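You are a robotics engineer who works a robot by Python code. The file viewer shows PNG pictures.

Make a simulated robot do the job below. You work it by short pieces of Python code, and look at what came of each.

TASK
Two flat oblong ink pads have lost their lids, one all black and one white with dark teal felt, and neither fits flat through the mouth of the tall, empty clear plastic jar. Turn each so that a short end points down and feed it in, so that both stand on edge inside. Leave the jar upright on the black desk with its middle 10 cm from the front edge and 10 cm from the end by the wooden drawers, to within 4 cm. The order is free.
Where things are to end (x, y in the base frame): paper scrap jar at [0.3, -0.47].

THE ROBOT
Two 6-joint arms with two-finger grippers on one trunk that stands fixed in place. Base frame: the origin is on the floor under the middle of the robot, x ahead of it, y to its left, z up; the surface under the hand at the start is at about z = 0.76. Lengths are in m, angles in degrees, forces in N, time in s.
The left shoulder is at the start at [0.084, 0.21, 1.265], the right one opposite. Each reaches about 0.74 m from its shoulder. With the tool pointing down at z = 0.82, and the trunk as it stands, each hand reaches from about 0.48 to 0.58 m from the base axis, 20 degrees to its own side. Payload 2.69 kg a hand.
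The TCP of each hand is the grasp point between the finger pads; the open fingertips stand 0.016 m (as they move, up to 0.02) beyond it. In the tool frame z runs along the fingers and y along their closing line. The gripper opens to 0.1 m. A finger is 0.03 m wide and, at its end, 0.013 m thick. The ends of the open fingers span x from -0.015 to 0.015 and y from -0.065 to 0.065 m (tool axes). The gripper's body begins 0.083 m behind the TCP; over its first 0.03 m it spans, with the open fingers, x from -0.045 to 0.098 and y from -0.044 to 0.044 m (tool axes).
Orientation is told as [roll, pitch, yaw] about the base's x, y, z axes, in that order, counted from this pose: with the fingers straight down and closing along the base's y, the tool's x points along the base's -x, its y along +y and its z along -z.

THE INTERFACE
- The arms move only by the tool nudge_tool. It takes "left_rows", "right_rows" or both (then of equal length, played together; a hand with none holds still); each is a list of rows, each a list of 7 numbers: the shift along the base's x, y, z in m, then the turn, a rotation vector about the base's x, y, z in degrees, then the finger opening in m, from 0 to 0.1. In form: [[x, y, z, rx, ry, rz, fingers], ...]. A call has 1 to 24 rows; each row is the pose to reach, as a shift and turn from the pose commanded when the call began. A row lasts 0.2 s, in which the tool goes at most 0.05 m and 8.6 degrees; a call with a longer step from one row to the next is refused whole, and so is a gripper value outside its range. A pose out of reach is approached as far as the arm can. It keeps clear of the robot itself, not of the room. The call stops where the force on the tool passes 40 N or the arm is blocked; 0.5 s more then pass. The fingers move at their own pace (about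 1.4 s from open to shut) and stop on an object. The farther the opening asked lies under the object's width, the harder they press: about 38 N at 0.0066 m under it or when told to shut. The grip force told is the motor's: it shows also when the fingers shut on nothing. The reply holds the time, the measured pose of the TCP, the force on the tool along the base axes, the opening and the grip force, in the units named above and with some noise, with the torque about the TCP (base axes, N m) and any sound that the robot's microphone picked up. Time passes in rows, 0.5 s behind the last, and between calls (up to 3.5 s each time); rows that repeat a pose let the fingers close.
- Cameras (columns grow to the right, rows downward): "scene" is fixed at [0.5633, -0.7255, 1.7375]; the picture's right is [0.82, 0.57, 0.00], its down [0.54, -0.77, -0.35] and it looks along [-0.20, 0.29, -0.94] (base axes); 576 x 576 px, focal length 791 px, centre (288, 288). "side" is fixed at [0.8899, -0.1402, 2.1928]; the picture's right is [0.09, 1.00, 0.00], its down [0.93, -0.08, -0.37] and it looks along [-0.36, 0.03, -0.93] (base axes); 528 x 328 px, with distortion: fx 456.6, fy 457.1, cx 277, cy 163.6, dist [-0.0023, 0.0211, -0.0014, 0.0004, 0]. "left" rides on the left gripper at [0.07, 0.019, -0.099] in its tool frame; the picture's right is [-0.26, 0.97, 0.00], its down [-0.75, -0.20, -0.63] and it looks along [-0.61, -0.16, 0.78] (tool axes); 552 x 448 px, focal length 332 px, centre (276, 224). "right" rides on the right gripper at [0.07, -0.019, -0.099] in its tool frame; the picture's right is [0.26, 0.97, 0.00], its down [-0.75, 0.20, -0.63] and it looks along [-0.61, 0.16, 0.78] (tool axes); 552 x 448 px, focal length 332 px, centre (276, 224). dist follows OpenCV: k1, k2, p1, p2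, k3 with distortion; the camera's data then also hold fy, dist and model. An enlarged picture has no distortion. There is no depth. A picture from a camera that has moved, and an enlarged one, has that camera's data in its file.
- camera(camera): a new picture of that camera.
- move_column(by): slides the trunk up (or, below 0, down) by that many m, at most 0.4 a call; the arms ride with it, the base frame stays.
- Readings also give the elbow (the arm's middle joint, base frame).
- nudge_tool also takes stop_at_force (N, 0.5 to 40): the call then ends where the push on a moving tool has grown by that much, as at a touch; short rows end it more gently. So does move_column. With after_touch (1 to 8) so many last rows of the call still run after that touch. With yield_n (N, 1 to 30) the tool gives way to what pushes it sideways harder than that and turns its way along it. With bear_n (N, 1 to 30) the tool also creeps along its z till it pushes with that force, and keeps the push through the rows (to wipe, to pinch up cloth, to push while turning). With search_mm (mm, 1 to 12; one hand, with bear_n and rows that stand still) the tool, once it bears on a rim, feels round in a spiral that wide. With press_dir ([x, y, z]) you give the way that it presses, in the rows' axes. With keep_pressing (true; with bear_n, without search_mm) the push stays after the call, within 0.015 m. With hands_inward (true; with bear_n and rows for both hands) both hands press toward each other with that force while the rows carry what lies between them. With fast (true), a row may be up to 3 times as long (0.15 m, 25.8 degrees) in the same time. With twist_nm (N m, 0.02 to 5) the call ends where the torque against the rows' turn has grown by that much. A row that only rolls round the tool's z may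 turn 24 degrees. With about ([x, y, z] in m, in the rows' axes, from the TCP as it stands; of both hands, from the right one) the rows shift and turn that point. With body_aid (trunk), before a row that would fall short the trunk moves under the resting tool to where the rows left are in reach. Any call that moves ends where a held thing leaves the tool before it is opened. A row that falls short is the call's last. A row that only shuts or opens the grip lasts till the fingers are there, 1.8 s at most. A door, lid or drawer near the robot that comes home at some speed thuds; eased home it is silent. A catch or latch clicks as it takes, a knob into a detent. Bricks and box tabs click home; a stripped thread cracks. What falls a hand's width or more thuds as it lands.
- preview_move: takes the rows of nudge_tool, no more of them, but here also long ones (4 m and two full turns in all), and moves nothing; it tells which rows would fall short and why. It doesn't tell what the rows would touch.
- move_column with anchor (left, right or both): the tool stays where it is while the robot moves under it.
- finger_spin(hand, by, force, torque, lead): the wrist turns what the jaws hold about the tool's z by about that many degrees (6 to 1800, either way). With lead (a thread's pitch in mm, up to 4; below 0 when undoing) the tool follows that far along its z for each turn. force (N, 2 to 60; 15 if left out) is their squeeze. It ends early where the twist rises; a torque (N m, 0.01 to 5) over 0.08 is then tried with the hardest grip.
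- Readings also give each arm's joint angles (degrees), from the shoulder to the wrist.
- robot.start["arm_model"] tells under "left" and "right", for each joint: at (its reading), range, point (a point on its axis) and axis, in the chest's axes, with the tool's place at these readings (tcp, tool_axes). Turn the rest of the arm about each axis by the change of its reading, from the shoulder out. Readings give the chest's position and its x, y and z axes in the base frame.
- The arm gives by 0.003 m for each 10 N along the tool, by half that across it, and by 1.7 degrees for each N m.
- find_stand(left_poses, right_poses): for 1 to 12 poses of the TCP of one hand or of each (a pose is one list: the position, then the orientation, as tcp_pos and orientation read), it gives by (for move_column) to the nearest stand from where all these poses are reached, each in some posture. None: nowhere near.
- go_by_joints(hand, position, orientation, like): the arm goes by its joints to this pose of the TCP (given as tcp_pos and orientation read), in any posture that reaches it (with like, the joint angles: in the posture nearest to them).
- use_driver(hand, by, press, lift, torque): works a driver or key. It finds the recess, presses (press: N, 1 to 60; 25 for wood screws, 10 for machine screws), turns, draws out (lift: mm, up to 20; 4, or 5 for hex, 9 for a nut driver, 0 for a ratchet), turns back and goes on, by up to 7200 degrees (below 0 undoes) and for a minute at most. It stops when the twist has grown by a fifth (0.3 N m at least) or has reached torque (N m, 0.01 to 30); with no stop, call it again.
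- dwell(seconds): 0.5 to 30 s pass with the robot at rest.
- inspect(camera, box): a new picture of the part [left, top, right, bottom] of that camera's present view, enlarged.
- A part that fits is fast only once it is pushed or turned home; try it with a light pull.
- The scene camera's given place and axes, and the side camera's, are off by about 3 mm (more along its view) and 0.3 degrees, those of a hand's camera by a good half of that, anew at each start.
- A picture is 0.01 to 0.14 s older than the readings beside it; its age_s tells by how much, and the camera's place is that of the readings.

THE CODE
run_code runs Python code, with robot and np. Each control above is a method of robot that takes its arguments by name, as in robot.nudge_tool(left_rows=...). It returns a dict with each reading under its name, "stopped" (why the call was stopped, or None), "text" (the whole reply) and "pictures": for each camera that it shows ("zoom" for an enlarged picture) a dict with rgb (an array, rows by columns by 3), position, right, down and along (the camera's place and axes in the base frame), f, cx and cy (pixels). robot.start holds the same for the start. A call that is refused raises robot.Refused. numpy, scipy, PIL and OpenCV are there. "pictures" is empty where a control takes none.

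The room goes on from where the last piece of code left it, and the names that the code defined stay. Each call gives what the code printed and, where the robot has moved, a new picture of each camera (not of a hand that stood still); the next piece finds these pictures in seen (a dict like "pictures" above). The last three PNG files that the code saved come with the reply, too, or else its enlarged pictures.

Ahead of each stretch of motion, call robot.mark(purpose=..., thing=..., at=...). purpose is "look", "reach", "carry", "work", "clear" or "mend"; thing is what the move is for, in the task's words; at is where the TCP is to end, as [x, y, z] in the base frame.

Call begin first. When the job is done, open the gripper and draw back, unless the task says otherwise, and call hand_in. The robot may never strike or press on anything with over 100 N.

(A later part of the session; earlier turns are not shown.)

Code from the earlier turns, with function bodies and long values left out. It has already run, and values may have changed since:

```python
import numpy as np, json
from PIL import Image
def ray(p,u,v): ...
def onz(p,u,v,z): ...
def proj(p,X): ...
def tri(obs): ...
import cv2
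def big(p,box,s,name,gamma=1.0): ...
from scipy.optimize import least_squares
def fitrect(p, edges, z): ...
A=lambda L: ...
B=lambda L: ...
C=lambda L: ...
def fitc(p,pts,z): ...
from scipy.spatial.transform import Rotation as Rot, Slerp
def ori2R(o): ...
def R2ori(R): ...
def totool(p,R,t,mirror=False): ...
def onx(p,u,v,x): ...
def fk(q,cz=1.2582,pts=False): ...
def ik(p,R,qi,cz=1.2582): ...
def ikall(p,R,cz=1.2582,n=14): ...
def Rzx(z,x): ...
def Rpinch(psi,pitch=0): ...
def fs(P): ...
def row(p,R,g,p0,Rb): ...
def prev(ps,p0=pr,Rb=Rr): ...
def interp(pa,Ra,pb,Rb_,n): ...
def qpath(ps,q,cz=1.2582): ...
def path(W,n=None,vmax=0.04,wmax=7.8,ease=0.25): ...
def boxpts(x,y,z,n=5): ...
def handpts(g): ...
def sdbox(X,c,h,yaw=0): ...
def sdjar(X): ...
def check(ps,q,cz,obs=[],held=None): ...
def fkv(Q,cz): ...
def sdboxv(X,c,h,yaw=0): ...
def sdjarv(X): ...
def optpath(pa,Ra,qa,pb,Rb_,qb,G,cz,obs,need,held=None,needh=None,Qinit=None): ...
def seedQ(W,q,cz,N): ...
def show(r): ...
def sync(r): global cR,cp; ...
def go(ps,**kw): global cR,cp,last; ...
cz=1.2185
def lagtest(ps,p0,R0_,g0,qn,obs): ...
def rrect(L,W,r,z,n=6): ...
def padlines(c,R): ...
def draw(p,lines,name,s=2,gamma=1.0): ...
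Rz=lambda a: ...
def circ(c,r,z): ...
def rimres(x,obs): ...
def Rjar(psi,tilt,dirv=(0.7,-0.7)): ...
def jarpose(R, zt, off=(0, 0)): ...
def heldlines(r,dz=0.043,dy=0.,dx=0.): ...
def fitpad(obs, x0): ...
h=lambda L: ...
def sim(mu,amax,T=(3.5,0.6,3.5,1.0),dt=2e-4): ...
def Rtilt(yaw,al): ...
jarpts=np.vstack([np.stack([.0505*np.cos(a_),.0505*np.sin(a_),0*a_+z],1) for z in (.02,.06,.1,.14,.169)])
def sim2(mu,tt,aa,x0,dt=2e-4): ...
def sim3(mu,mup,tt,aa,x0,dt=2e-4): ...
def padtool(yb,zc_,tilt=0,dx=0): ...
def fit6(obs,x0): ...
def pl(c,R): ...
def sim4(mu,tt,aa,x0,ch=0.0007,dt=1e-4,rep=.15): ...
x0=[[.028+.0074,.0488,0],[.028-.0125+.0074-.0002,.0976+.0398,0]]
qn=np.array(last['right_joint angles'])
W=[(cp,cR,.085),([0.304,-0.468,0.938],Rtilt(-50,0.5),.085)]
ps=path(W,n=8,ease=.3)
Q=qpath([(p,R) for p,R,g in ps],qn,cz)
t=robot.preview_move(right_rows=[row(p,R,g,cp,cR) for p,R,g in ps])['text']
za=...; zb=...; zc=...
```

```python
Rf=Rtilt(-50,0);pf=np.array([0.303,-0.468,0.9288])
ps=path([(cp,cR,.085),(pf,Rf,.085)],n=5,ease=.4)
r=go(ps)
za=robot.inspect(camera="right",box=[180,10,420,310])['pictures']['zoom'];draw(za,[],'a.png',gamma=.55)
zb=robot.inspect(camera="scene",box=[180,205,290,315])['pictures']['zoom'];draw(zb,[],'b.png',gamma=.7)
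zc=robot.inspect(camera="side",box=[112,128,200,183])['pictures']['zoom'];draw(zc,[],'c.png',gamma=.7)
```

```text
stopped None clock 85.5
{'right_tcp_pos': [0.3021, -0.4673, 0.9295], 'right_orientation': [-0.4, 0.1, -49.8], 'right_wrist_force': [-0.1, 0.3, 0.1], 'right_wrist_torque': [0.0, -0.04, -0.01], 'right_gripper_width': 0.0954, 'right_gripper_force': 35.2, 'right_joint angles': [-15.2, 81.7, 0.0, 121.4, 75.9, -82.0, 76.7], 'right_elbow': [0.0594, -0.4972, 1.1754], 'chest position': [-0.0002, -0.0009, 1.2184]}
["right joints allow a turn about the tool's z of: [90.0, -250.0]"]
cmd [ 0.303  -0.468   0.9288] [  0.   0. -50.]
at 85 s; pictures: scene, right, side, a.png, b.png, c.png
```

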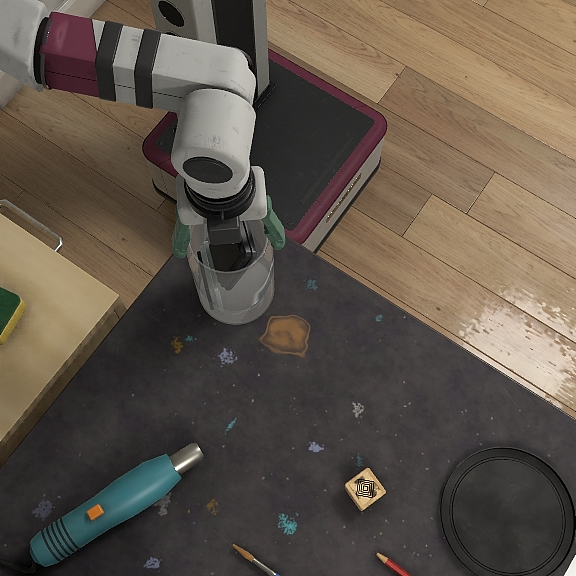

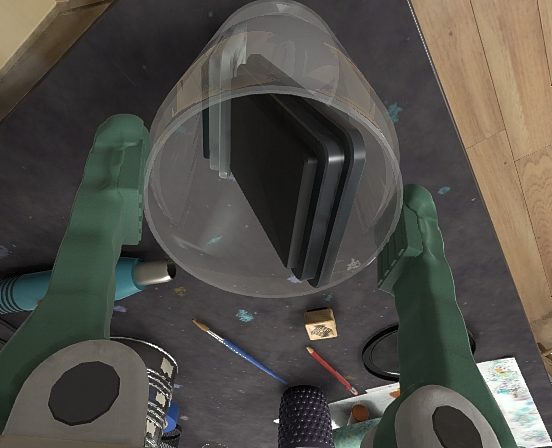

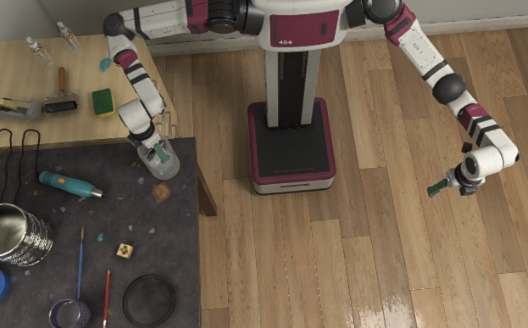

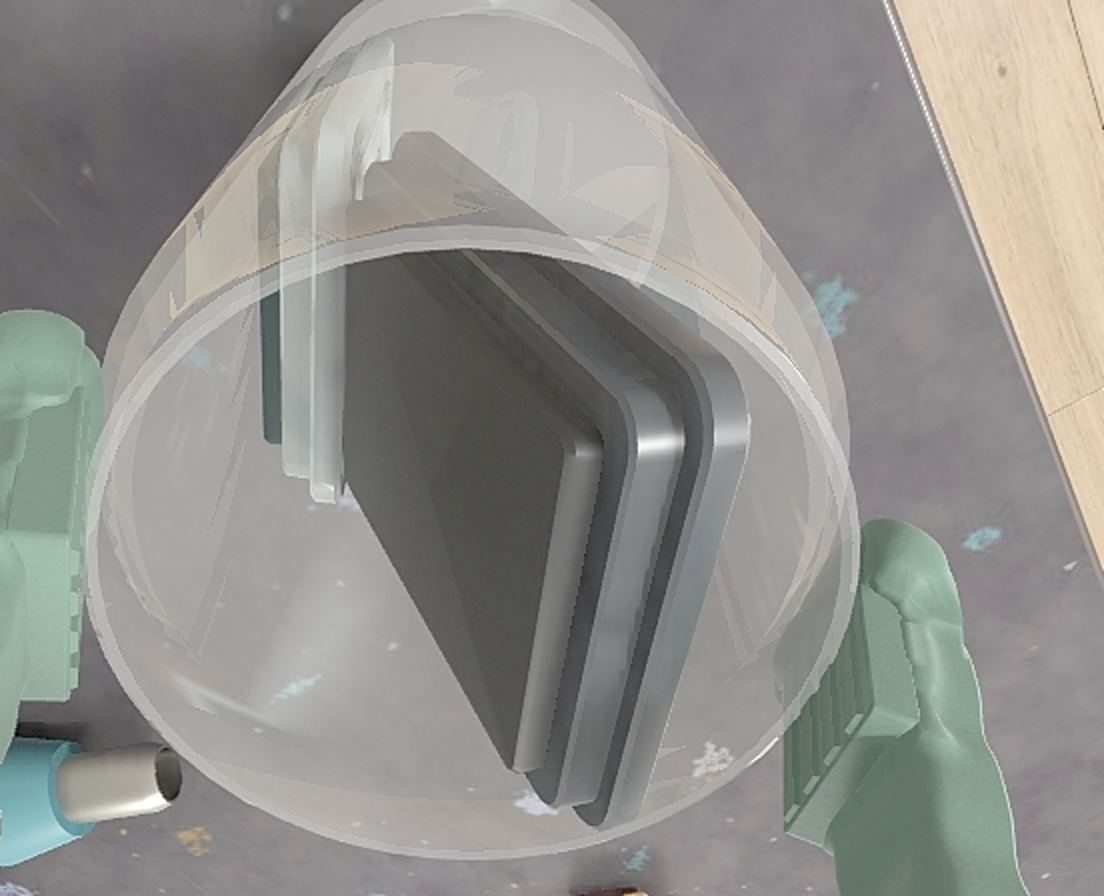

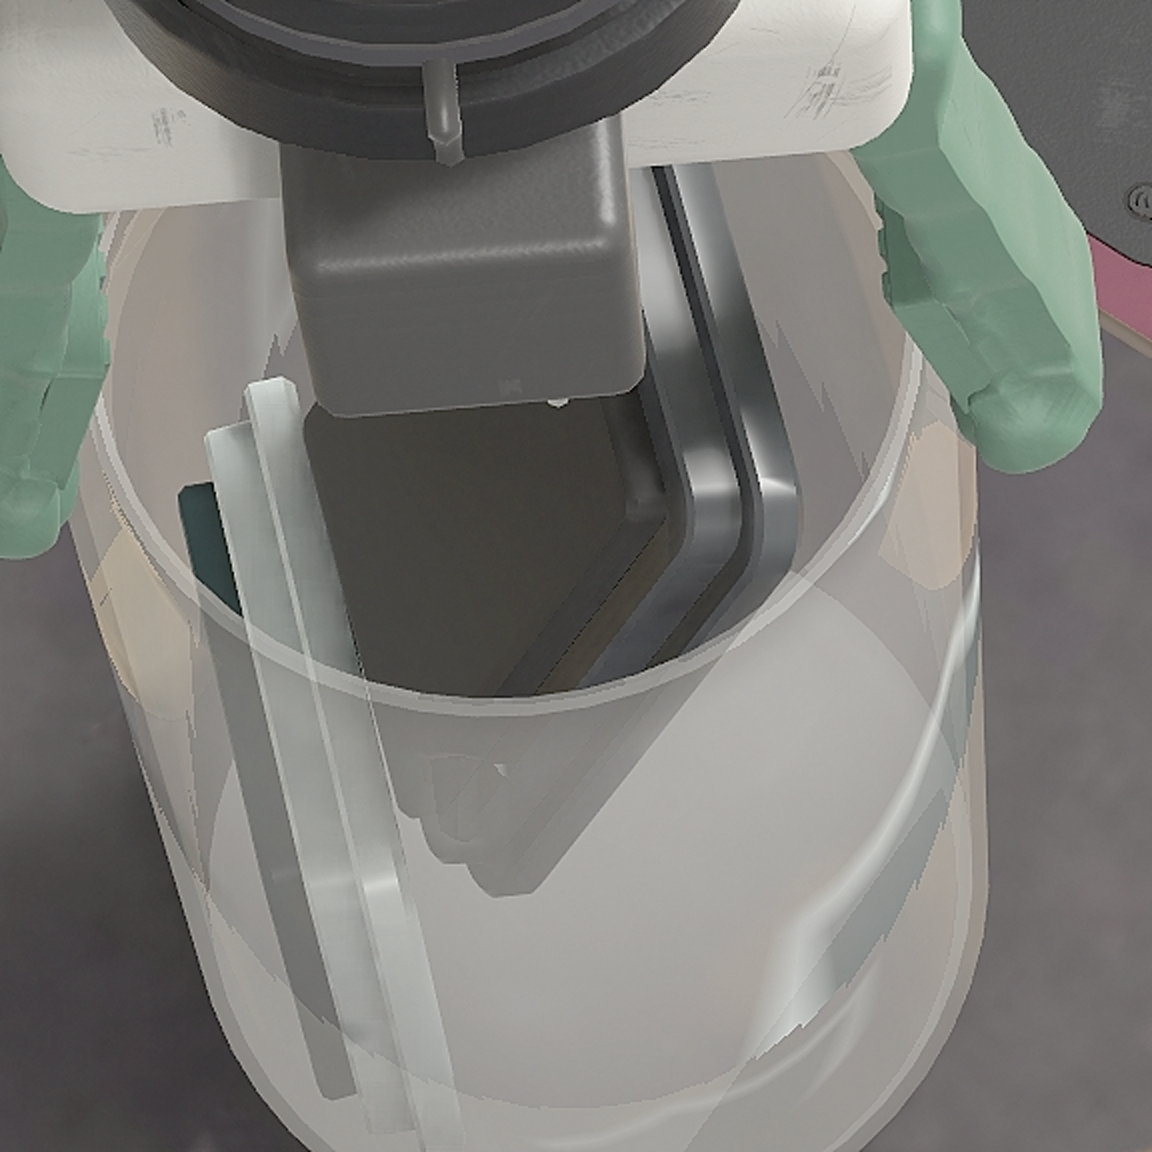

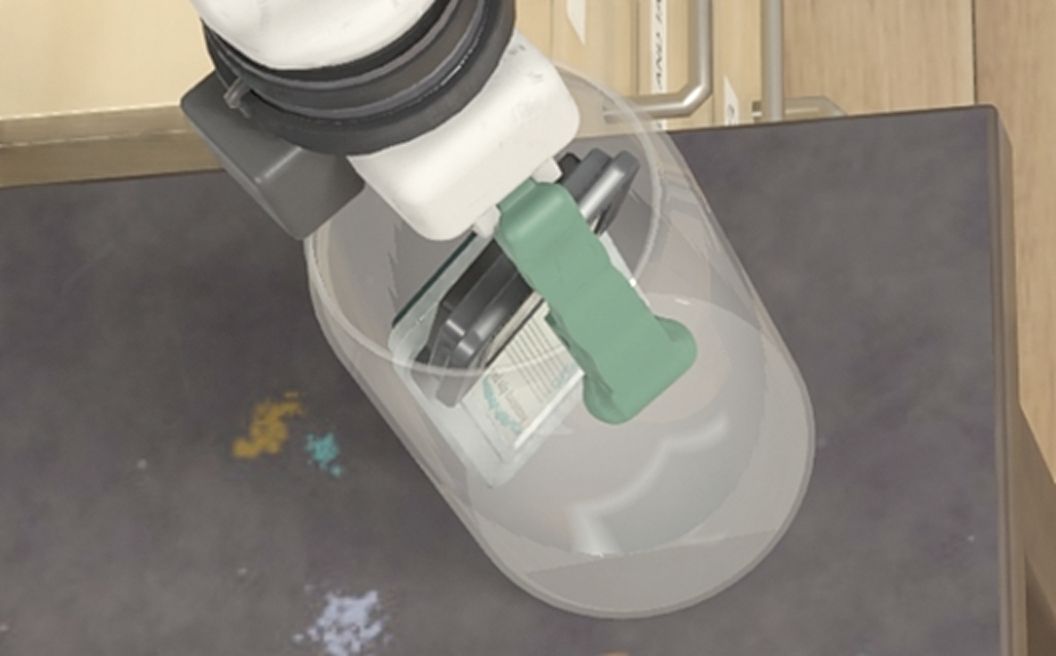

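```python
Rm=ori2R(last['right_orientation']);pm=np.array(last['right_tcp_pos'])
za2=dict(za);za2['position']=za['position']+Rm@np.array([0,0.0013,0.001])
zb2=dict(zb);zb2['position']=zb['position']-np.array([0,0.0015,0])
B0=np.stack([[0,0,1],[-1,0,0],[0,-1,0]],1)
fo=[(za2,(-.0393,-.0247),(568,438)),(za2,(-.0393,.0247),(515,768)),(za2,(.0393,.0247),(344,480)),(zb2,(.0393,-.0247),(306,412)),(zb2,(.0393,.0247),(400,813)),(zb2,(-.0393,.0247),(625,520))]
def pose(x):return Rm@Rot.from_rotvec(x[3:]).as_matrix()@B0,pm+Rm@x[:3]
def res(x):
    R,c=pose(x);return np.concatenate([(proj(p,c+R@[a,b,.0165])[0]-np.array(uv)/2)*((c-p['position'])@p['along'])/p['f']*1000 for p,(a,b),uv in fo])
r_=least_squares(res,[0,0,.04,.5,0,-.1]);print(r_.x[:3],np.degrees(r_.x[3:]),np.round(r_.fun,1))
Rk,ck=pose(r_.x)
rimp=h([(87,540),(110,420),(200,305),(470,226),(700,285),(820,400),(860,540),(780,740),(640,830),(480,859),(280,815),(130,680)])
for z in (.932,.934,.936):print(z,fitc(za2,rimp,z),fitc(zb2,h([(92,430),(180,600),(500,716),(760,622),(900,440)]),z))
JC=np.array([0.3022,-0.4675])
draw(za2,pl(ck,Rk)+[circ(JC,.045,.934)],'a.png',gamma=.6);draw(zb2,pl(ck,Rk)+[circ(JC,.045,.934)],'b.png',gamma=.7)
print('pad axes (long, width, normal)\n',Rk.T,'centre',ck)
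for nm,v in [('top base',[-.0488,0,0]),('top felt',[-.0398,0,.0168]),('foot felt',[.0398,0,.0168]),('foot base',[.0488,0,0])]:print(nm,Rm.T@(ck+Rk@v-pm),ck+Rk@v)
```

```text
[0.0021 0.0075 0.0373] [22.7339 -0.9564 -9.0403] [-0.   0.5 -0.9  0.  -0.4 -1.1  0.2  0.9  0.1 -0.1  0.9 -1.1]
0.932 (array([ 0.3033, -0.4676,  0.0458]), np.float64(0.0006266211768284555)) (array([ 0.3006, -0.4678,  0.0446]), np.float64(0.0005666903252883188))
0.934 (array([ 0.302 , -0.4667,  0.0449]), np.float64(0.0006135107065419199)) (array([ 0.3013, -0.4685,  0.0445]), np.float64(0.0005652832728980303))
0.936 (array([ 0.3008, -0.4658,  0.0439]), np.float64(0.0006004002363147118)) (array([ 0.3019, -0.4691,  0.0444]), np.float64(0.0005638762206886458))
pad axes (long, width, normal)
 [[-0.2685 -0.2864 -0.9197]
 [ 0.7567 -0.6535 -0.0175]
 [-0.596  -0.7007  0.3922]] centre [ 0.3062 -0.461   0.8921]
top base [ 0.0044  0.0262 -0.0077] [ 0.3193 -0.447   0.937 ]
top felt [ 0.0015  0.0074 -0.0059] [ 0.3069 -0.4614  0.9353]
foot felt [-0.0023 -0.0231  0.0676] [ 0.2855 -0.4842  0.8621]
foot base [-0.0002 -0.0113  0.0823] [ 0.2931 -0.475   0.8472]
at 85 s; pictures: a.png, b.png
```

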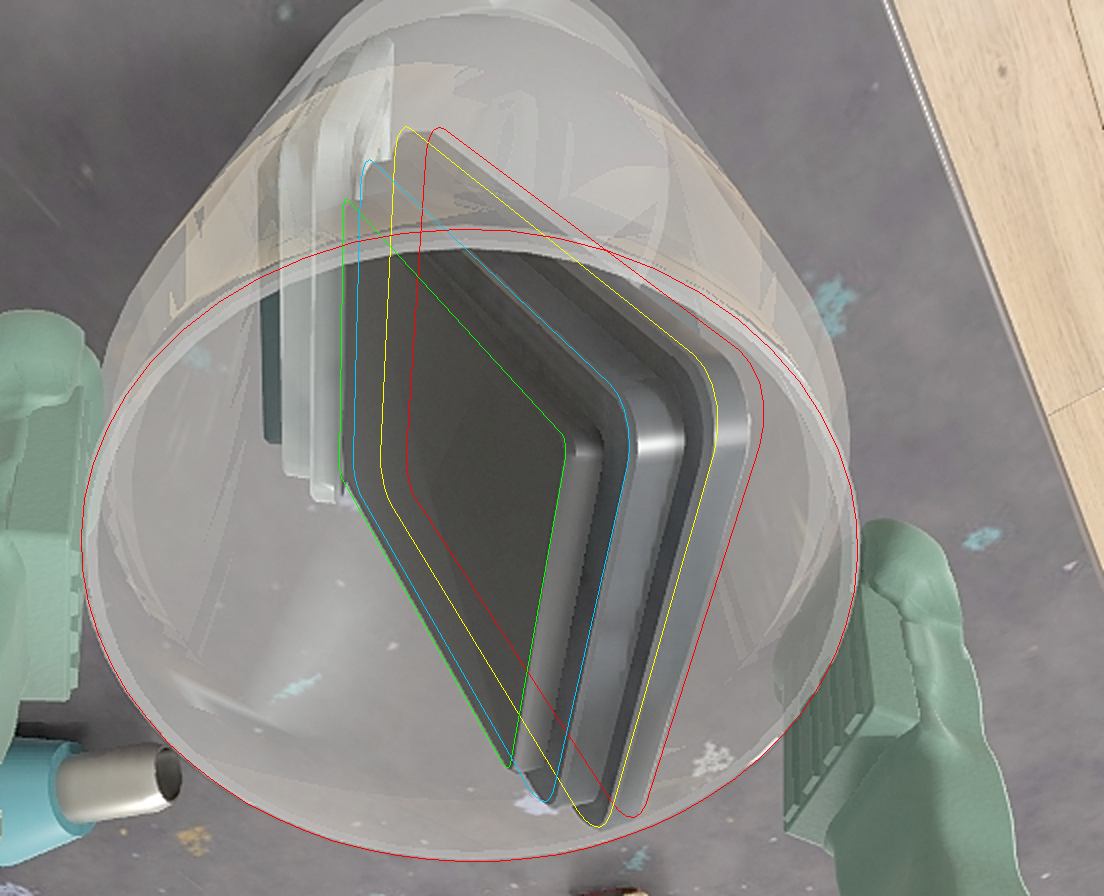

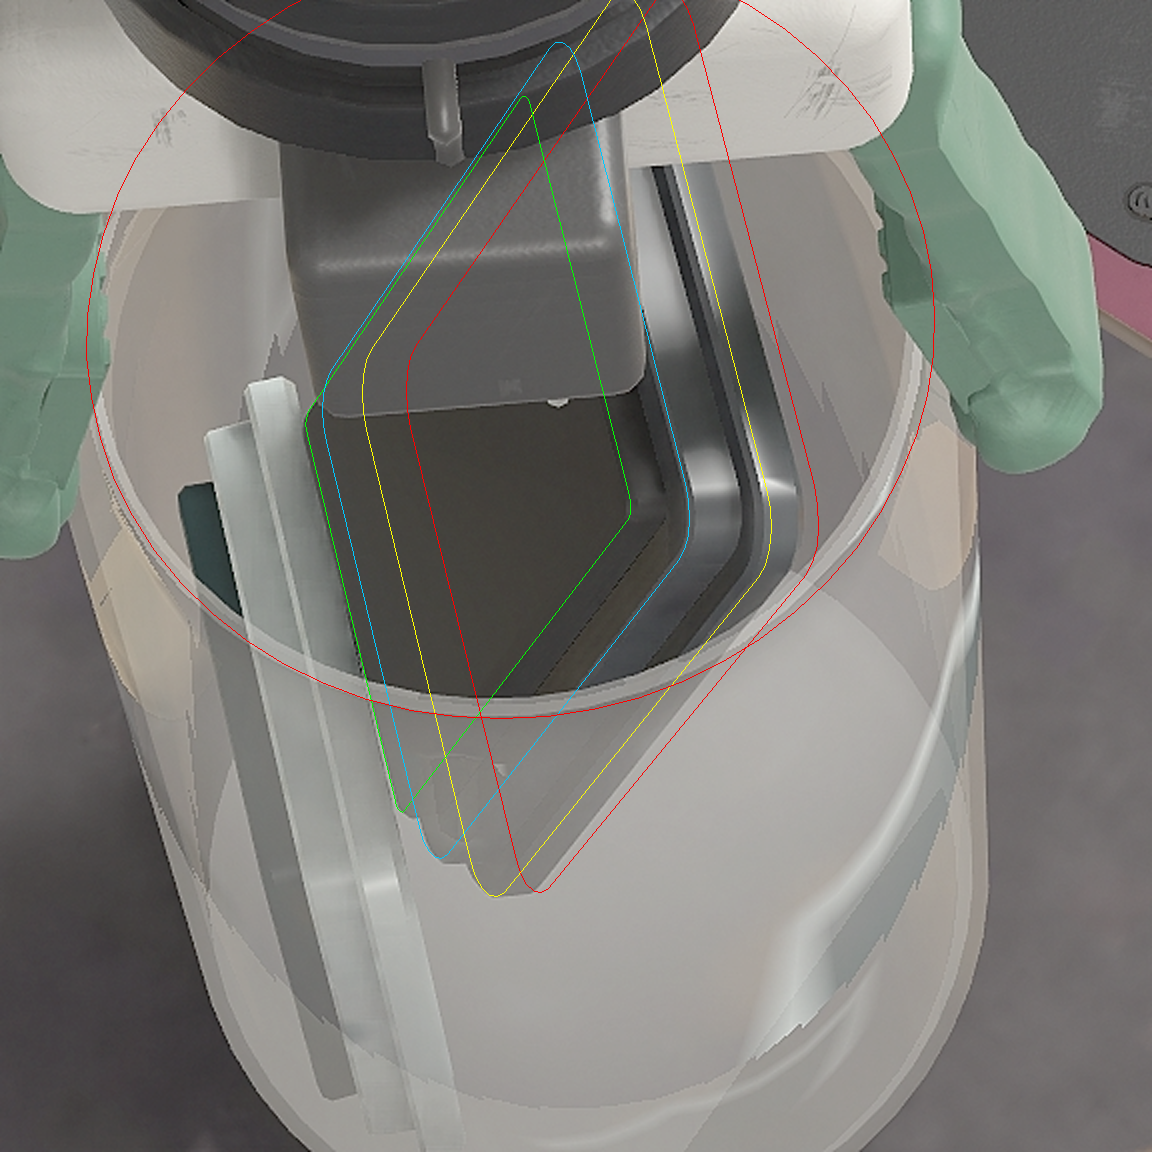

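```python
JC=np.array([0.3019,-0.4675]);YW=-40.8
uv_=np.array([-np.sin(np.radians(YW)),np.cos(np.radians(YW)),0])
def U(u,z):return np.array([*JC,z])+uv_*u
qn=np.array(last['right_joint angles'])
for p,R in [(U(0,.966),Rtilt(-48,2)),(U(.006,.972),Rtilt(-44,7)),(U(.014,.972),Rtilt(YW,11)),(U(.0115,.952),Rtilt(YW,11)),(U(-.002,.938),Rtilt(YW,11)),(U(-.003,.894),Rtilt(YW,3)),(U(0,.975),Rtilt(YW,0)),(U(.02,.99),Rtilt(YW,0))]:
    q,e=ik(p,R,qn,cz);print(p,np.round(q),round(e,1))
# side sketch
prof=np.array([[.0085,.0115],[.0105,.016],[.016,.018],[.0215,.0165],[.0235,.012],[.0275,0],[.032,-.022],[.036,-.036],[.042,-.054],[.047,-.066],[.03,-.07],[.022,-.02],[.0175,-.019]])
def finger2d(g):
    a=(g-.0162)/2/.088;pv=np.array([.0328,-.0755]);d=prof-pv
    return np.stack([d[:,0]*np.cos(a)+d[:,1]*np.sin(a),-d[:,0]*np.sin(a)+d[:,1]*np.cos(a)],1)+pv
def sketch(states,name):
    ims=[]
    for u,z,t,g,lean in states:
        im=np.full((800,480,3),255,np.uint8);px=lambda P:np.round(np.stack([240+P[:,0]*3800,(1.03-P[:,1])*3800],1)).astype(np.int32)
        for s in(1,-1):
            cv2.polylines(im,[px(np.array([[s*.0417,.934],[s*.0417,.922],[s*.047,.912],[s*.047,.8],[s*.05,.8],[s*.05,.912],[s*.045,.922],[s*.045,.934]]))],True,(90,90,255),1)
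            f=finger2d(g)*[s,1];a=np.radians(t)
            P=np.stack([u+f[:,0]*np.cos(a)-f[:,1]*np.sin(a),z-f[:,0]*np.sin(a)-f[:,1]*np.cos(a)],1);cv2.polylines(im,[px(P)],True,(0,140,0),1)
        a=np.radians(lean);V=np.array([[.0155,-.009],[.01,-.009],[.01,-.005],[.003,-.005],[.003,0],[-.0013,0],[-.0013,.0795],[.003,.0795],[.003,.0845],[.01,.0845],[.01,.0885],[.0155,.0885]])
        cv2.polylines(im,[px(np.stack([-.0222+V[:,0]*np.cos(a)+V[:,1]*np.sin(a),.8616-V[:,0]*np.sin(a)+V[:,1]*np.cos(a)],1))],True,(0,0,0),1);ims.append(im)
    Image.fromarray(np.hstack(ims)).save(name)
sketch([(.013,.963,11,.036,23),(.0105,.951,11,.036,22),(-.0005,.938,11,.017,11)],'a.png')
print(Rtilt(YW,-11)[:,2],uv_)
```

```text
[ 0.3019 -0.4675  0.966 ] [-31. 112.   0. 122.  95. -51.  75.] 3.5
[ 0.3058 -0.463   0.972 ] [-32. 115.   0. 120. 102. -46.  65.] 10.6
[ 0.311  -0.4569  0.972 ] [-34. 117.   0. 118. 110. -40.  55.] 11.3
[ 0.3094 -0.4588  0.952 ] [-38. 115.   0. 119. 104. -36.  58.] 3.4
[ 0.3006 -0.469   0.938 ] [-42. 115.   0. 118. 104. -32.  55.] 1.4
[ 0.2999 -0.4698  0.894 ] [-16.  74.   0. 118.  70. -81.  63.] 0.0
[ 0.3019 -0.4675  0.975 ] [-29. 112.   0. 122.  95. -55.  68.] 3.5
[ 0.315  -0.4524  0.99  ] [-20. 107.   0. 125.  94. -64.  72.] 0.0
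[-0.1247 -0.1444 -0.9816] [0.6534 0.757  0.    ]
at 85 s; pictures: a.png
```

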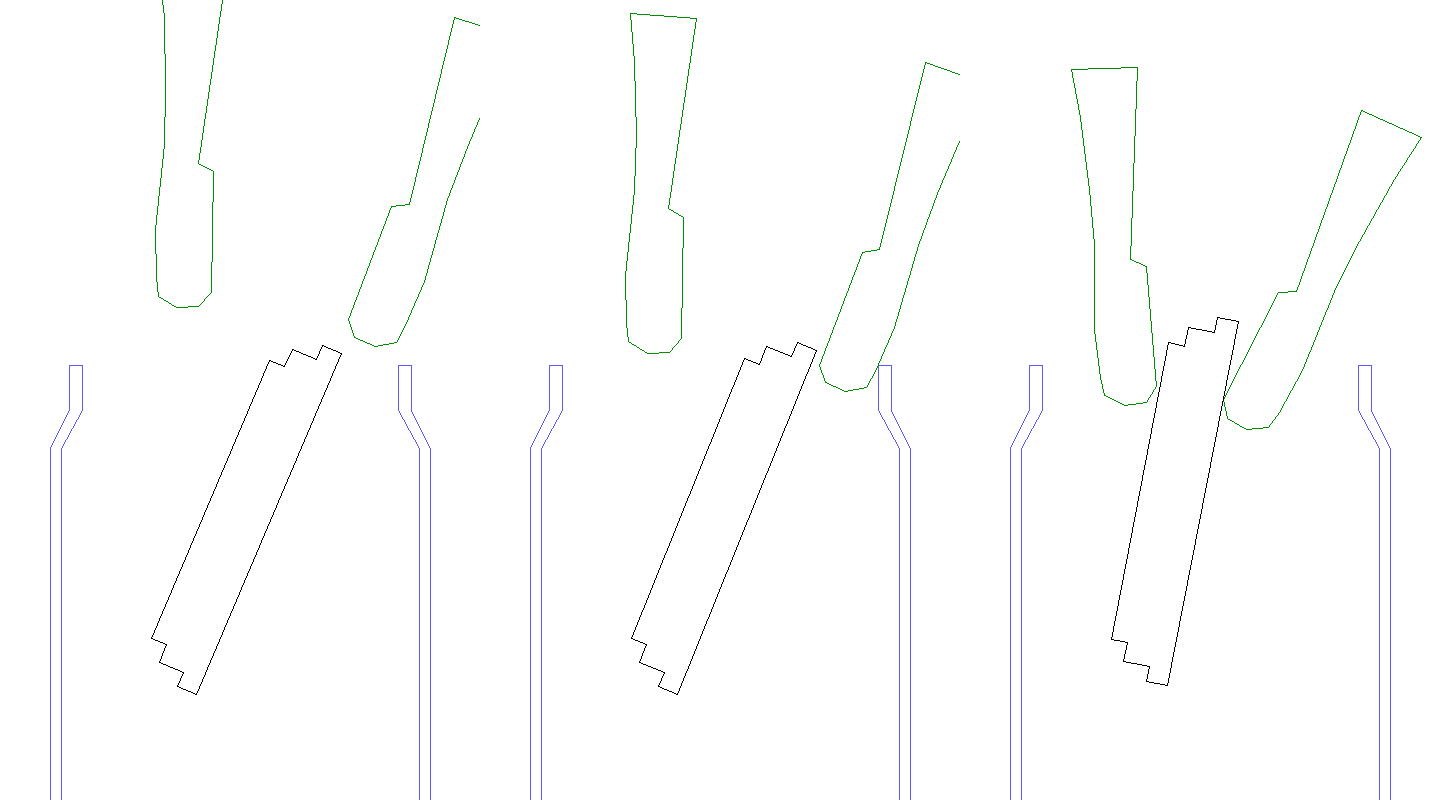

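```python
for p,R in [(U(.003,.958),Rtilt(-48,-3)),(U(.013,.965),Rtilt(YW,-11)),(U(.0105,.951),Rtilt(YW,-11)),(U(0,.938),Rtilt(YW,-11)),(U(-.003,.894),Rtilt(YW,-3))]:
    q,e=ik(p,R,qn,cz);print(p,np.round(q),round(e,1))
S1=(U(.0135,.964),Rtilt(YW,-11),.036)
ps1=[(cp,cR,.1)]
ps2=[(cp+[0,0,.006],cR,.1),(cp+[0,0,.016],cR,.1),(U(.002,.955),Rtilt(-49,-1.5),.1),(U(.004,.962),Rtilt(-47.5,-3.5),.087),(U(.0065,.966),Rtilt(-46,-5.5),.073),(U(.009,.968),Rtilt(-44.5,-7.3),.059),(U(.011,.968),Rtilt(-43,-8.8),.046),(U(.0125,.967),Rtilt(-41.8,-10),.036),(U(.0132,.9655),Rtilt(-41,-10.7),.036),S1]
ps=ps1+ps2
print(np.round(qpath([(p,R) for p,R,g in ps],qn,cz)))
t=robot.preview_move(right_rows=[row(p,R,g,cp,cR) for p,R,g in ps])['text'];print(t)
if t.startswith('every'):
    robot.mark(purpose="clear",thing="clear plastic jar",at=U(.002,.955).tolist())
    r=go(ps1)
    robot.mark(purpose="mend",thing="black ink pad",at=U(0,.937).tolist())
    r=go(ps2)
    za=robot.inspect(camera="right",box=[150,0,430,270])['pictures']['zoom'];draw(za,[],'a.png',gamma=.55)
    zb=robot.inspect(camera="scene",box=[180,195,290,305])['pictures']['zoom'];draw(zb,[],'b.png',gamma=.7)
    zc=robot.inspect(camera="side",box=[112,123,200,178])['pictures']['zoom'];draw(zc,[],'c.png',gamma=.7)
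```

```text
[ 0.3039 -0.4652  0.958 ] [-14.  89.   0. 124.  81. -82.  78.] 0.0
[ 0.3104 -0.4577  0.965 ] [  -1.   72.    0.  125.   72. -110.   73.] 0.0
[ 0.3088 -0.4596  0.951 ] [  -1.   69.    0.  124.   68. -111.   71.] 0.0
[ 0.3019 -0.4675  0.938 ] [  -4.   69.    0.  123.   66. -108.   69.] 0.0
[ 0.2999 -0.4698  0.894 ] [-11.  67.   0. 118.  64. -94.  63.] 0.0
[[ -15.   82.  121.   76.  -81.   77.    0.]
 [ -16.   85.  122.   78.  -79.   77.    0.]
 [ -18.   89.  122.   81.  -76.   78.    0.]
 [ -17.   91.  123.   82.  -77.   79.    0.]
 [ -13.   89.  124.   82.  -83.   78.    0.]
 [  -9.   85.  124.   80.  -90.   78.    0.]
 [  -6.   82.  125.   78.  -97.   77.    0.]
 [  -3.   78.  125.   76. -103.   76.    0.]
 [  -2.   75.  125.   74. -107.   75.    0.]
 [  -1.   73.  125.   72. -109.   74.    0.]
 [  -0.   72.  125.   71. -111.   73.    0.]]
every row is in reach
stopped None clock 87.1
{'right_tcp_pos': [0.3013, -0.4685, 0.9282], 'right_orientation': [-0.4, 0.1, -49.8], 'right_wrist_force': [0.0, 0.4, 0.2], 'right_mean force': [-0.17, 0.11, 0.34], 'right_wrist_torque': [0.01, -0.01, 0.02], 'right_gripper_width': 0.1001, 'right_gripper_force': 0.0, 'right_joint angles': [-15.4, 81.3, 0.0, 121.3, 75.6, -82.0, 76.5], 'right_elbow': [0.0578, -0.4963, 1.173], 'chest position': [0.0, -0.0009, 1.2184]}
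["right joints allow a turn about the tool's z of: [90.0, -240.0]"]
cmd [ 0.303  -0.468   0.9288] [  0.   0. -50.]
stopped None clock 89.3
{'right_tcp_pos': [0.309, -0.4565, 0.9638], 'right_orientation': [-11.4, -0.1, -40.7], 'right_wrist_force': [-0.7, 0.7, 0.2], 'right_wrist_torque': [0.03, -0.03, 0.03], 'right_gripper_width': 0.0361, 'right_gripper_force': 0.0, 'right_joint angles': [-0.4, 71.4, 0.0, 125.0, 71.1, -111.2, 73.2], 'right_elbow': [0.0972, -0.4847, 1.1259], 'chest position': [0.0001, -0.0009, 1.2184]}
["right joints allow a turn about the tool's z of: [90.0, -240.0]"]
cmd [ 0.3107 -0.4573  0.964 ] [-11.    0.  -40.8]
at 89 s; pictures: scene, right, side, a.png, b.png, c.png
```

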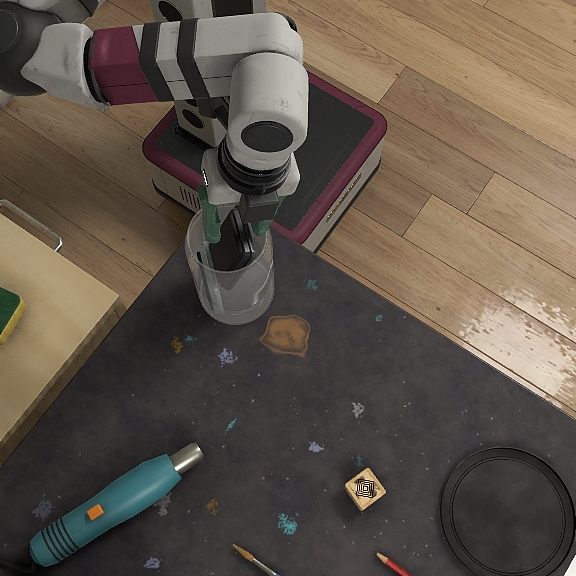

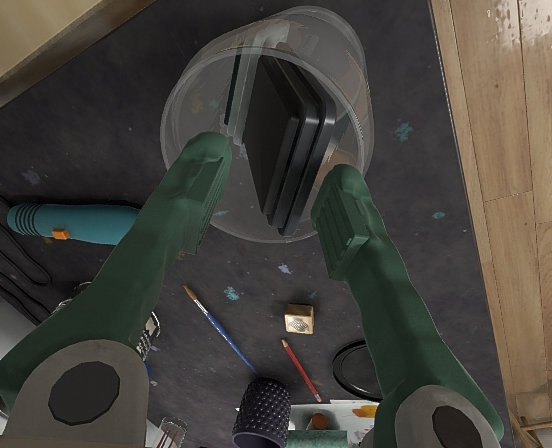

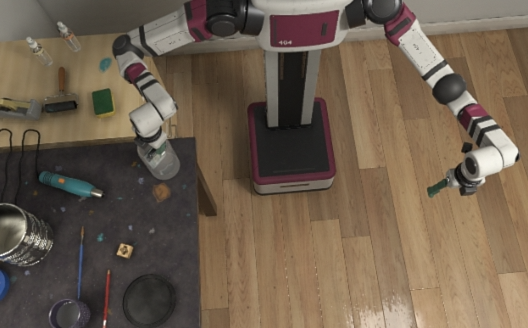

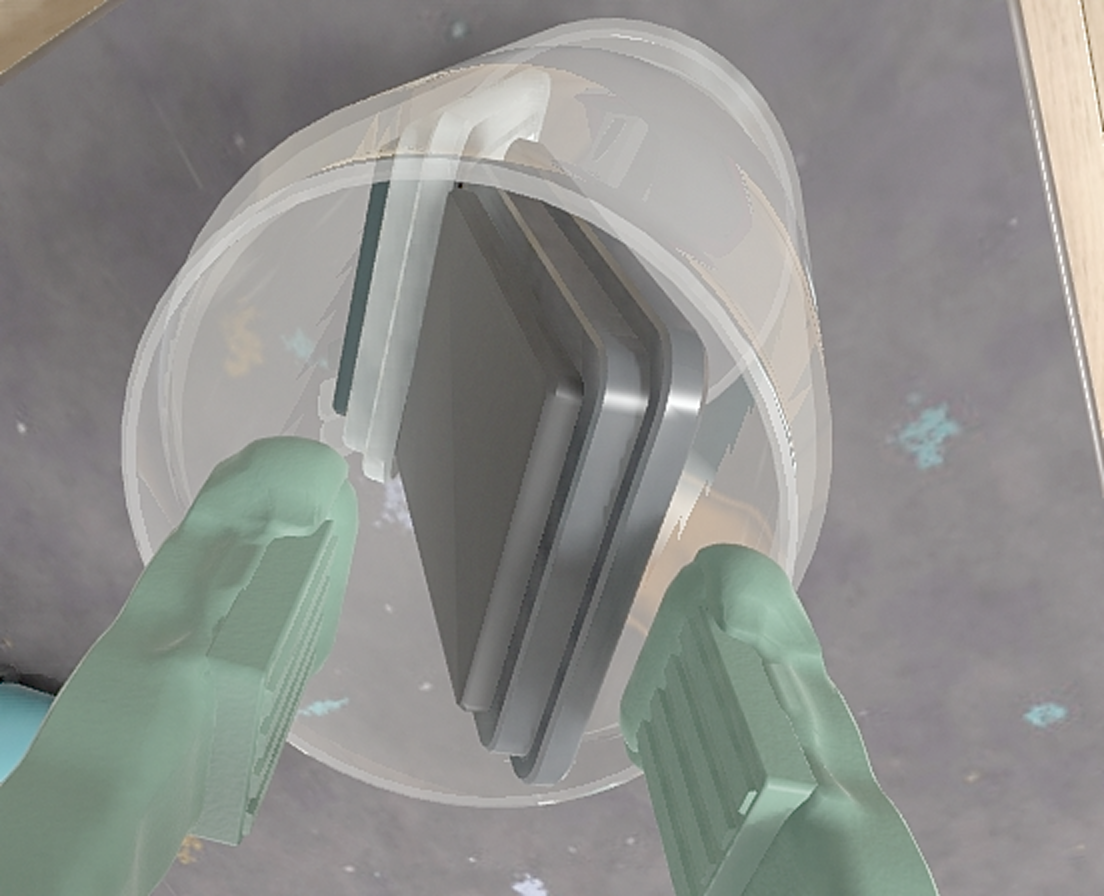

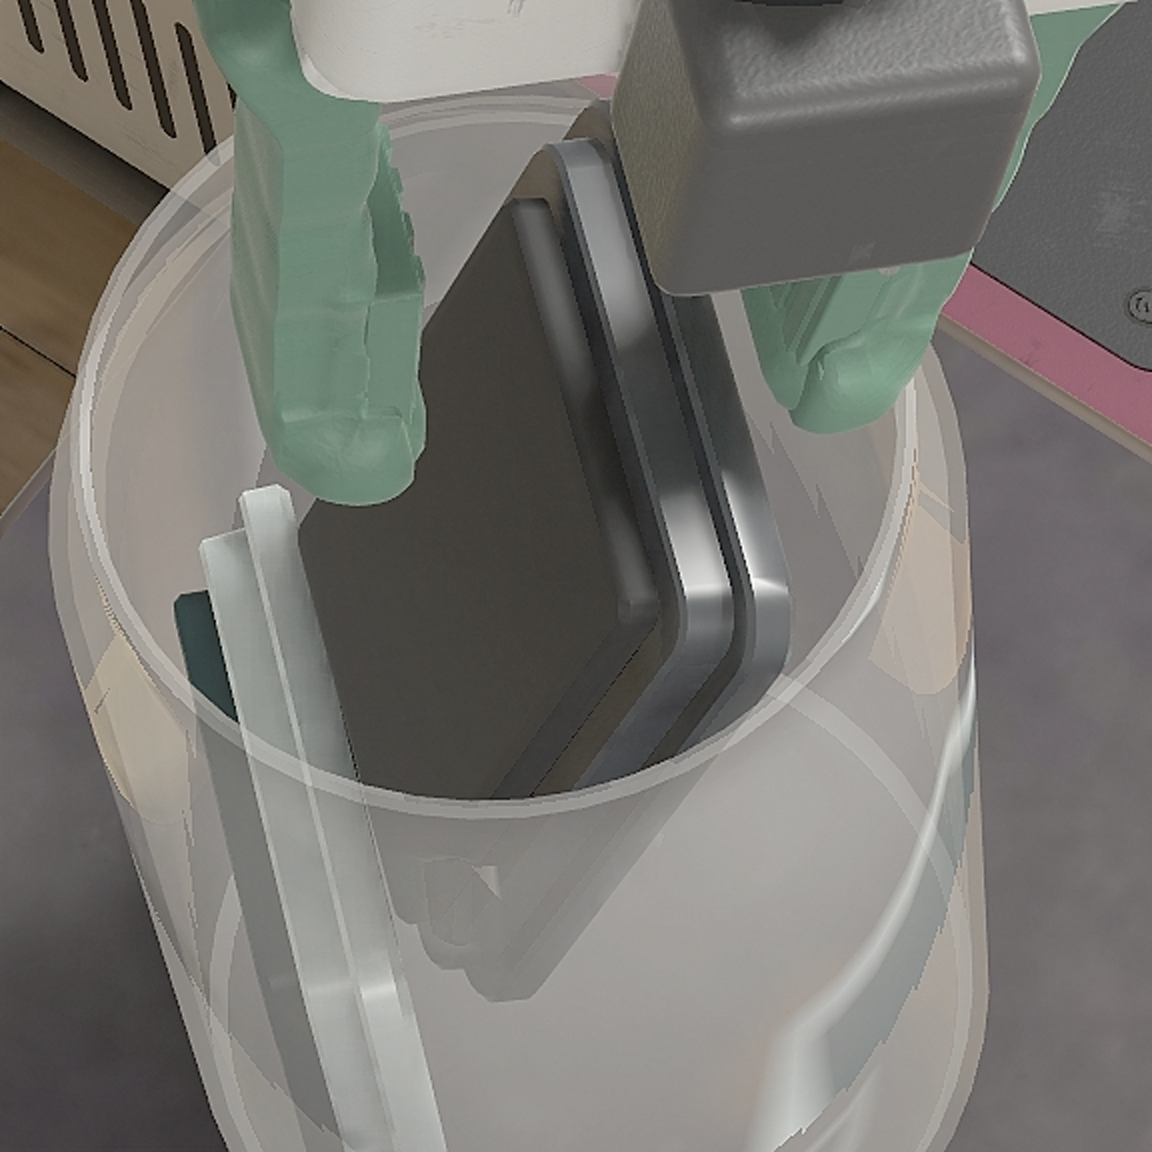

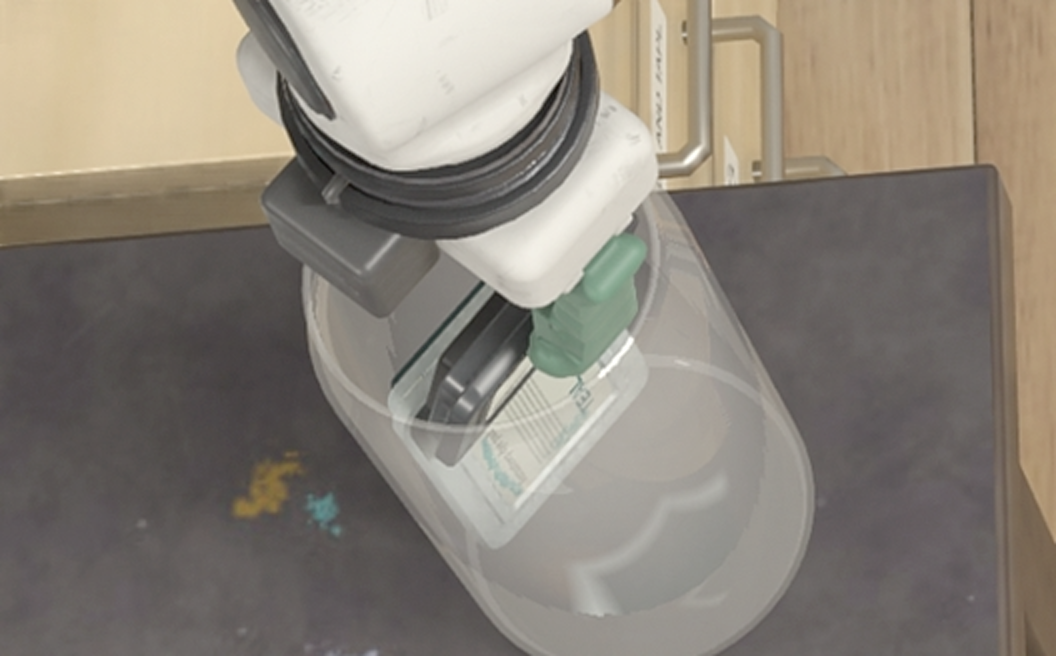

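```python
Rq=Rtilt(YW,-11)
ps=path([(cp,cR,.036),(U(.0105,.952),Rq,.036),(U(.005,.9445),Rq,.036),(U(-.0005,.939),Rq,.036)],n=9,ease=.25)+[(U(-.0005,.939),Rq,0.0)]
for p,R,g in ps:print(round((p-U(0,0))@uv_,4),round(p[2],4),g)
r=go(ps)
za=robot.inspect(camera="right",box=[130,0,430,310])['pictures']['zoom'];draw(za,heldlines(last,dz=.042),'a.png',gamma=.55)
zb=robot.inspect(camera="scene",box=[180,195,290,305])['pictures']['zoom'];draw(zb,heldlines(last,dz=.042),'b.png',gamma=.7)
```

```text
0.0133 0.9626 0.036
0.0126 0.9588 0.036
0.0112 0.9538 0.036
0.0093 0.9498 0.036
0.0067 0.9464 0.036
0.0041 0.9435 0.036
0.0017 0.941 0.036
0.0 0.9395 0.036
-0.0005 0.939 0.036
-0.0005 0.939 0.0
stopped None clock 92.5
{'right_tcp_pos': [0.3006, -0.4678, 0.938], 'right_orientation': [-11.3, -0.1, -40.9], 'right_wrist_force': [-1.3, -0.4, -0.1], 'right_wrist_torque': [0.04, 0.03, 0.0], 'right_gripper_width': 0.0163, 'right_gripper_force': 34.7, 'right_joint angles': [-4.2, 68.6, 0.0, 122.8, 65.8, -108.5, 69.4], 'right_elbow': [0.0825, -0.478, 1.1122], 'chest position': [0.0, -0.0009, 1.2184]}
["right joints allow a turn about the tool's z of: [100.0, -240.0]"]
cmd [ 0.3016 -0.4679  0.939 ] [-11.    0.  -40.8]
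at 93 s; pictures: scene, right, side, a.png, b.png
```

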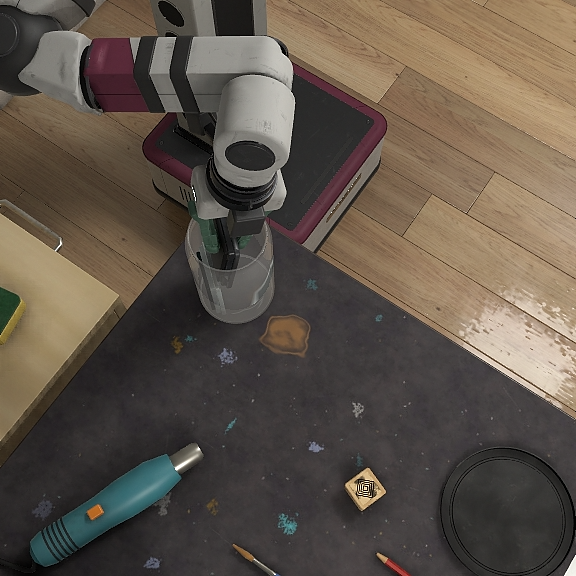

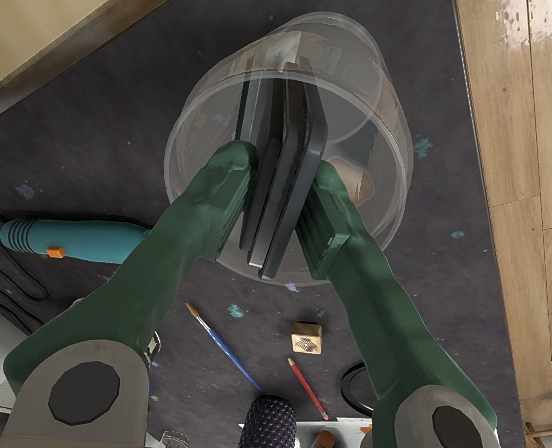

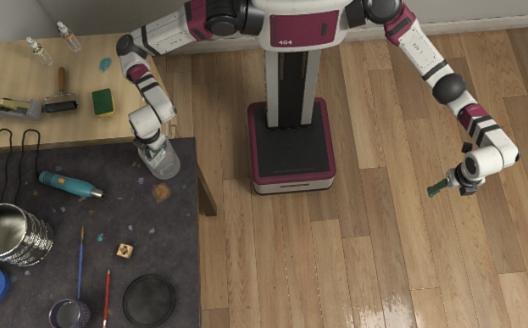

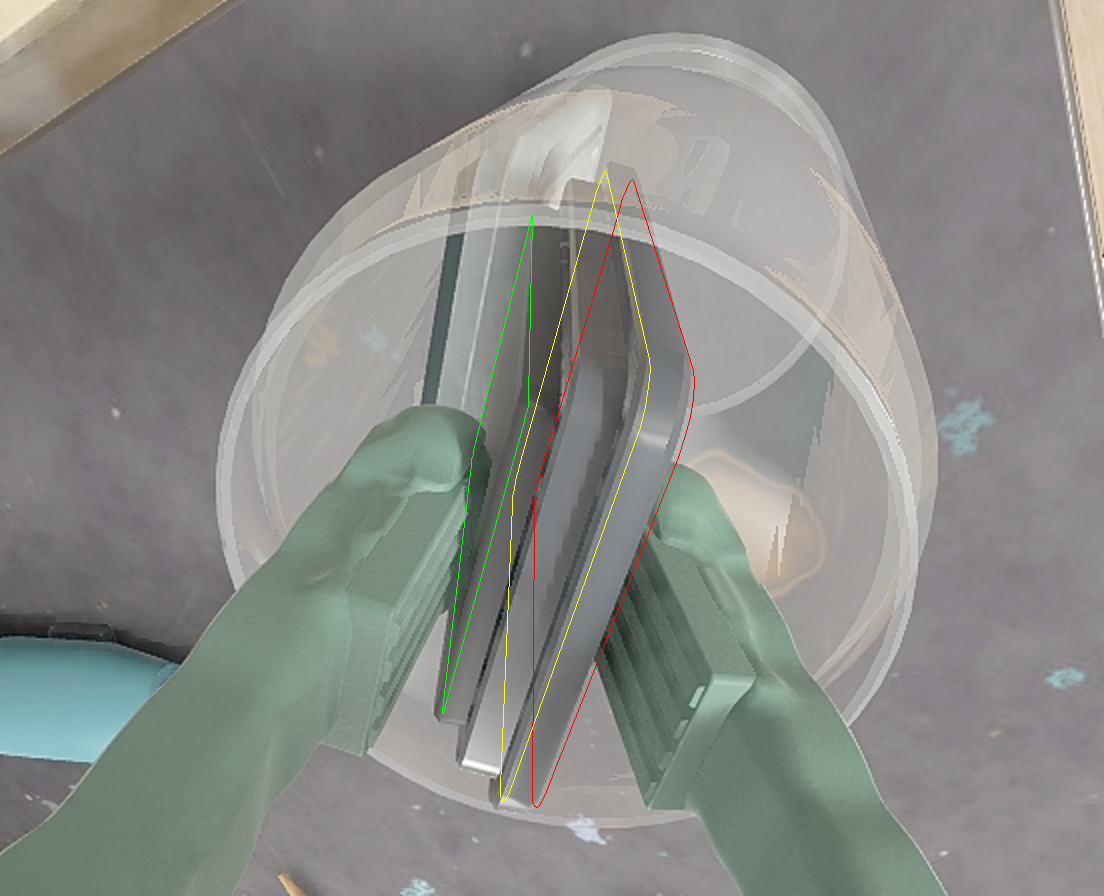

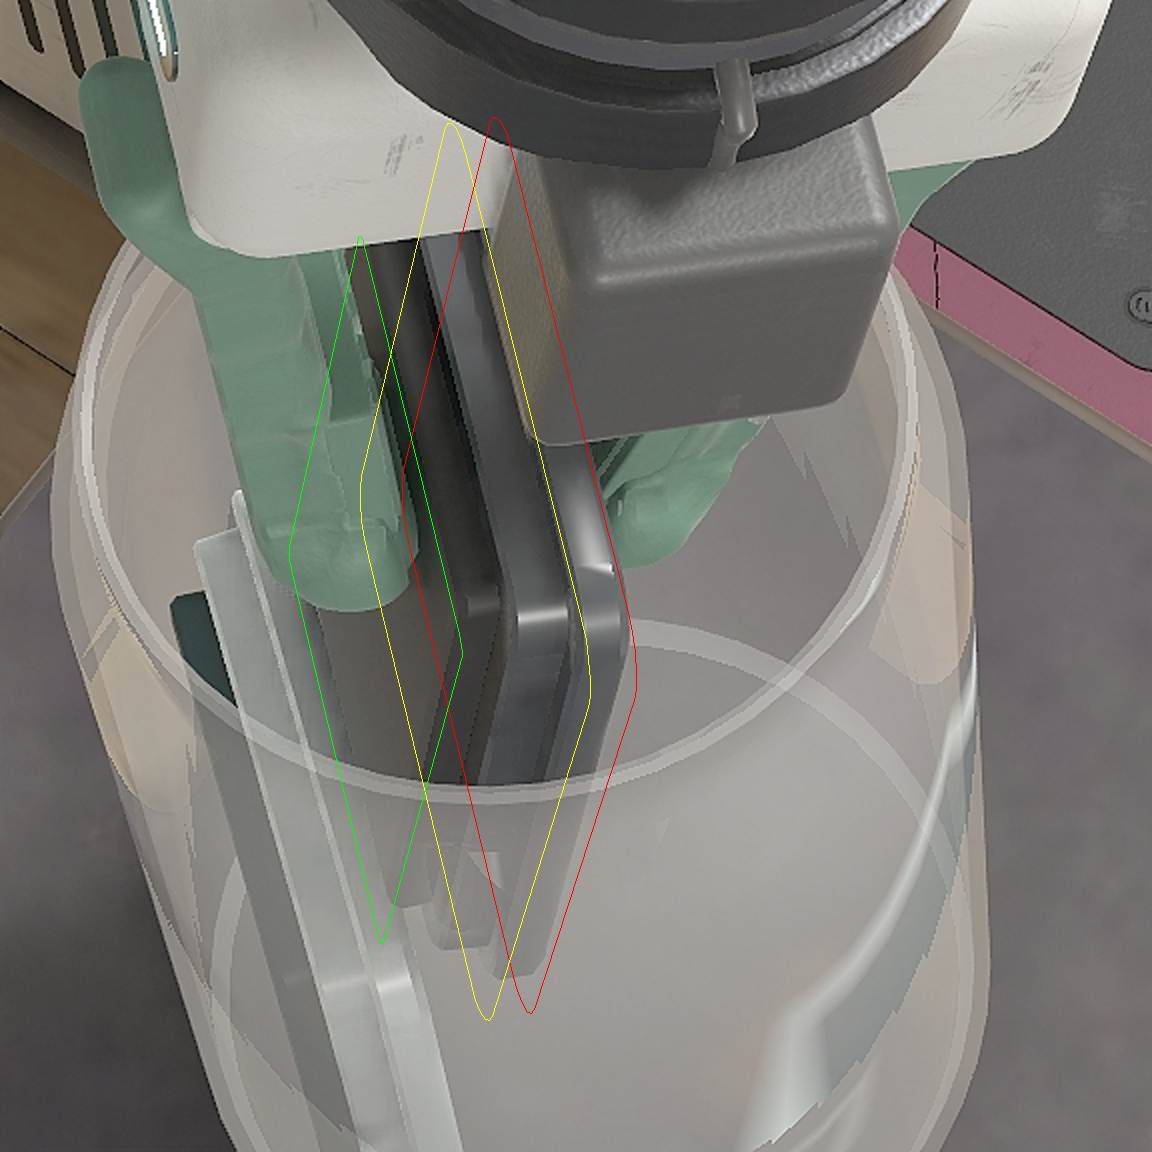

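```python
JC=np.array([0.3014,-0.467])
Rl_=Rtilt(YW,-4.2);pl_=U(-.0035,.894)+[0.0008,0,0]
robot.mark(purpose="mend",thing="black ink pad",at=pl_.tolist())
ps=path([(cp,cR,0),(U(0,.9385)+[0.0005,0,0],Rtilt(YW,-5.5),0),(U(-.001,.925)+[0.0008,0,0],Rtilt(YW,-4.4),0),(pl_,Rl_,0)],vmax=.009,wmax=2.6,ease=.28)
for p,R,g in ps:print(round((p-U(0,0))@uv_,4),round(p[2],4),np.round(R2ori(R),1),'felt foot u',round((p+R@[0,-.0075,.082]-U(0,0))@uv_,4),round((p+R@[0,-.0075,.082])[2],4))
r=go(ps)
za=robot.inspect(camera="right",box=[60,0,490,380])['pictures']['zoom'];draw(za,[],'a.png',gamma=.55)
zb=robot.inspect(camera="scene",box=[170,205,295,330])['pictures']['zoom'];draw(zb,[],'b.png',gamma=.7)
```

```text
-0.0004 0.939 [-10.5   0.  -40.8] felt foot u -0.0228 0.8598
-0.0 0.9389 [ -9.2   0.  -40.8] felt foot u -0.0205 0.8592
0.0003 0.9387 [ -6.9   0.  -40.8] felt foot u -0.017 0.8582
0.0002 0.9364 [ -5.2   0.  -40.8] felt foot u -0.0147 0.8554
-0.0004 0.9258 [ -4.5   0.  -40.8] felt foot u -0.0143 0.8446
-0.001 0.9169 [ -4.3   0.  -40.8] felt foot u -0.0147 0.8357
-0.0017 0.9081 [ -4.3   0.  -40.8] felt foot u -0.0153 0.8269
-0.0024 0.9003 [ -4.2   0.  -40.8] felt foot u -0.0159 0.8191
-0.0028 0.8956 [ -4.2   0.  -40.8] felt foot u -0.0163 0.8143
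-0.003 0.894 [ -4.2   0.  -40.8] felt foot u -0.0165 0.8128
stopped None clock 94.8
{'right_tcp_pos': [0.2995, -0.4696, 0.8937], 'right_orientation': [-4.7, 0.1, -40.8], 'right_wrist_force': [1.1, -0.1, 0.8], 'right_wrist_torque': [-0.01, -0.02, -0.01], 'right_gripper_width': 0.0163, 'right_gripper_force': 38.2, 'right_joint angles': [-9.7, 64.9, 0.0, 118.4, 61.7, -97.4, 63.5], 'right_elbow': [0.0626, -0.4729, 1.0948], 'chest position': [0.0002, -0.0009, 1.2184]}
["right joints allow a turn about the tool's z of: [100.0, -230.0]"]
cmd [ 0.2999 -0.4696  0.894 ] [ -4.2   0.  -40.8]
at 95 s; pictures: scene, right, side, a.png, b.png
```

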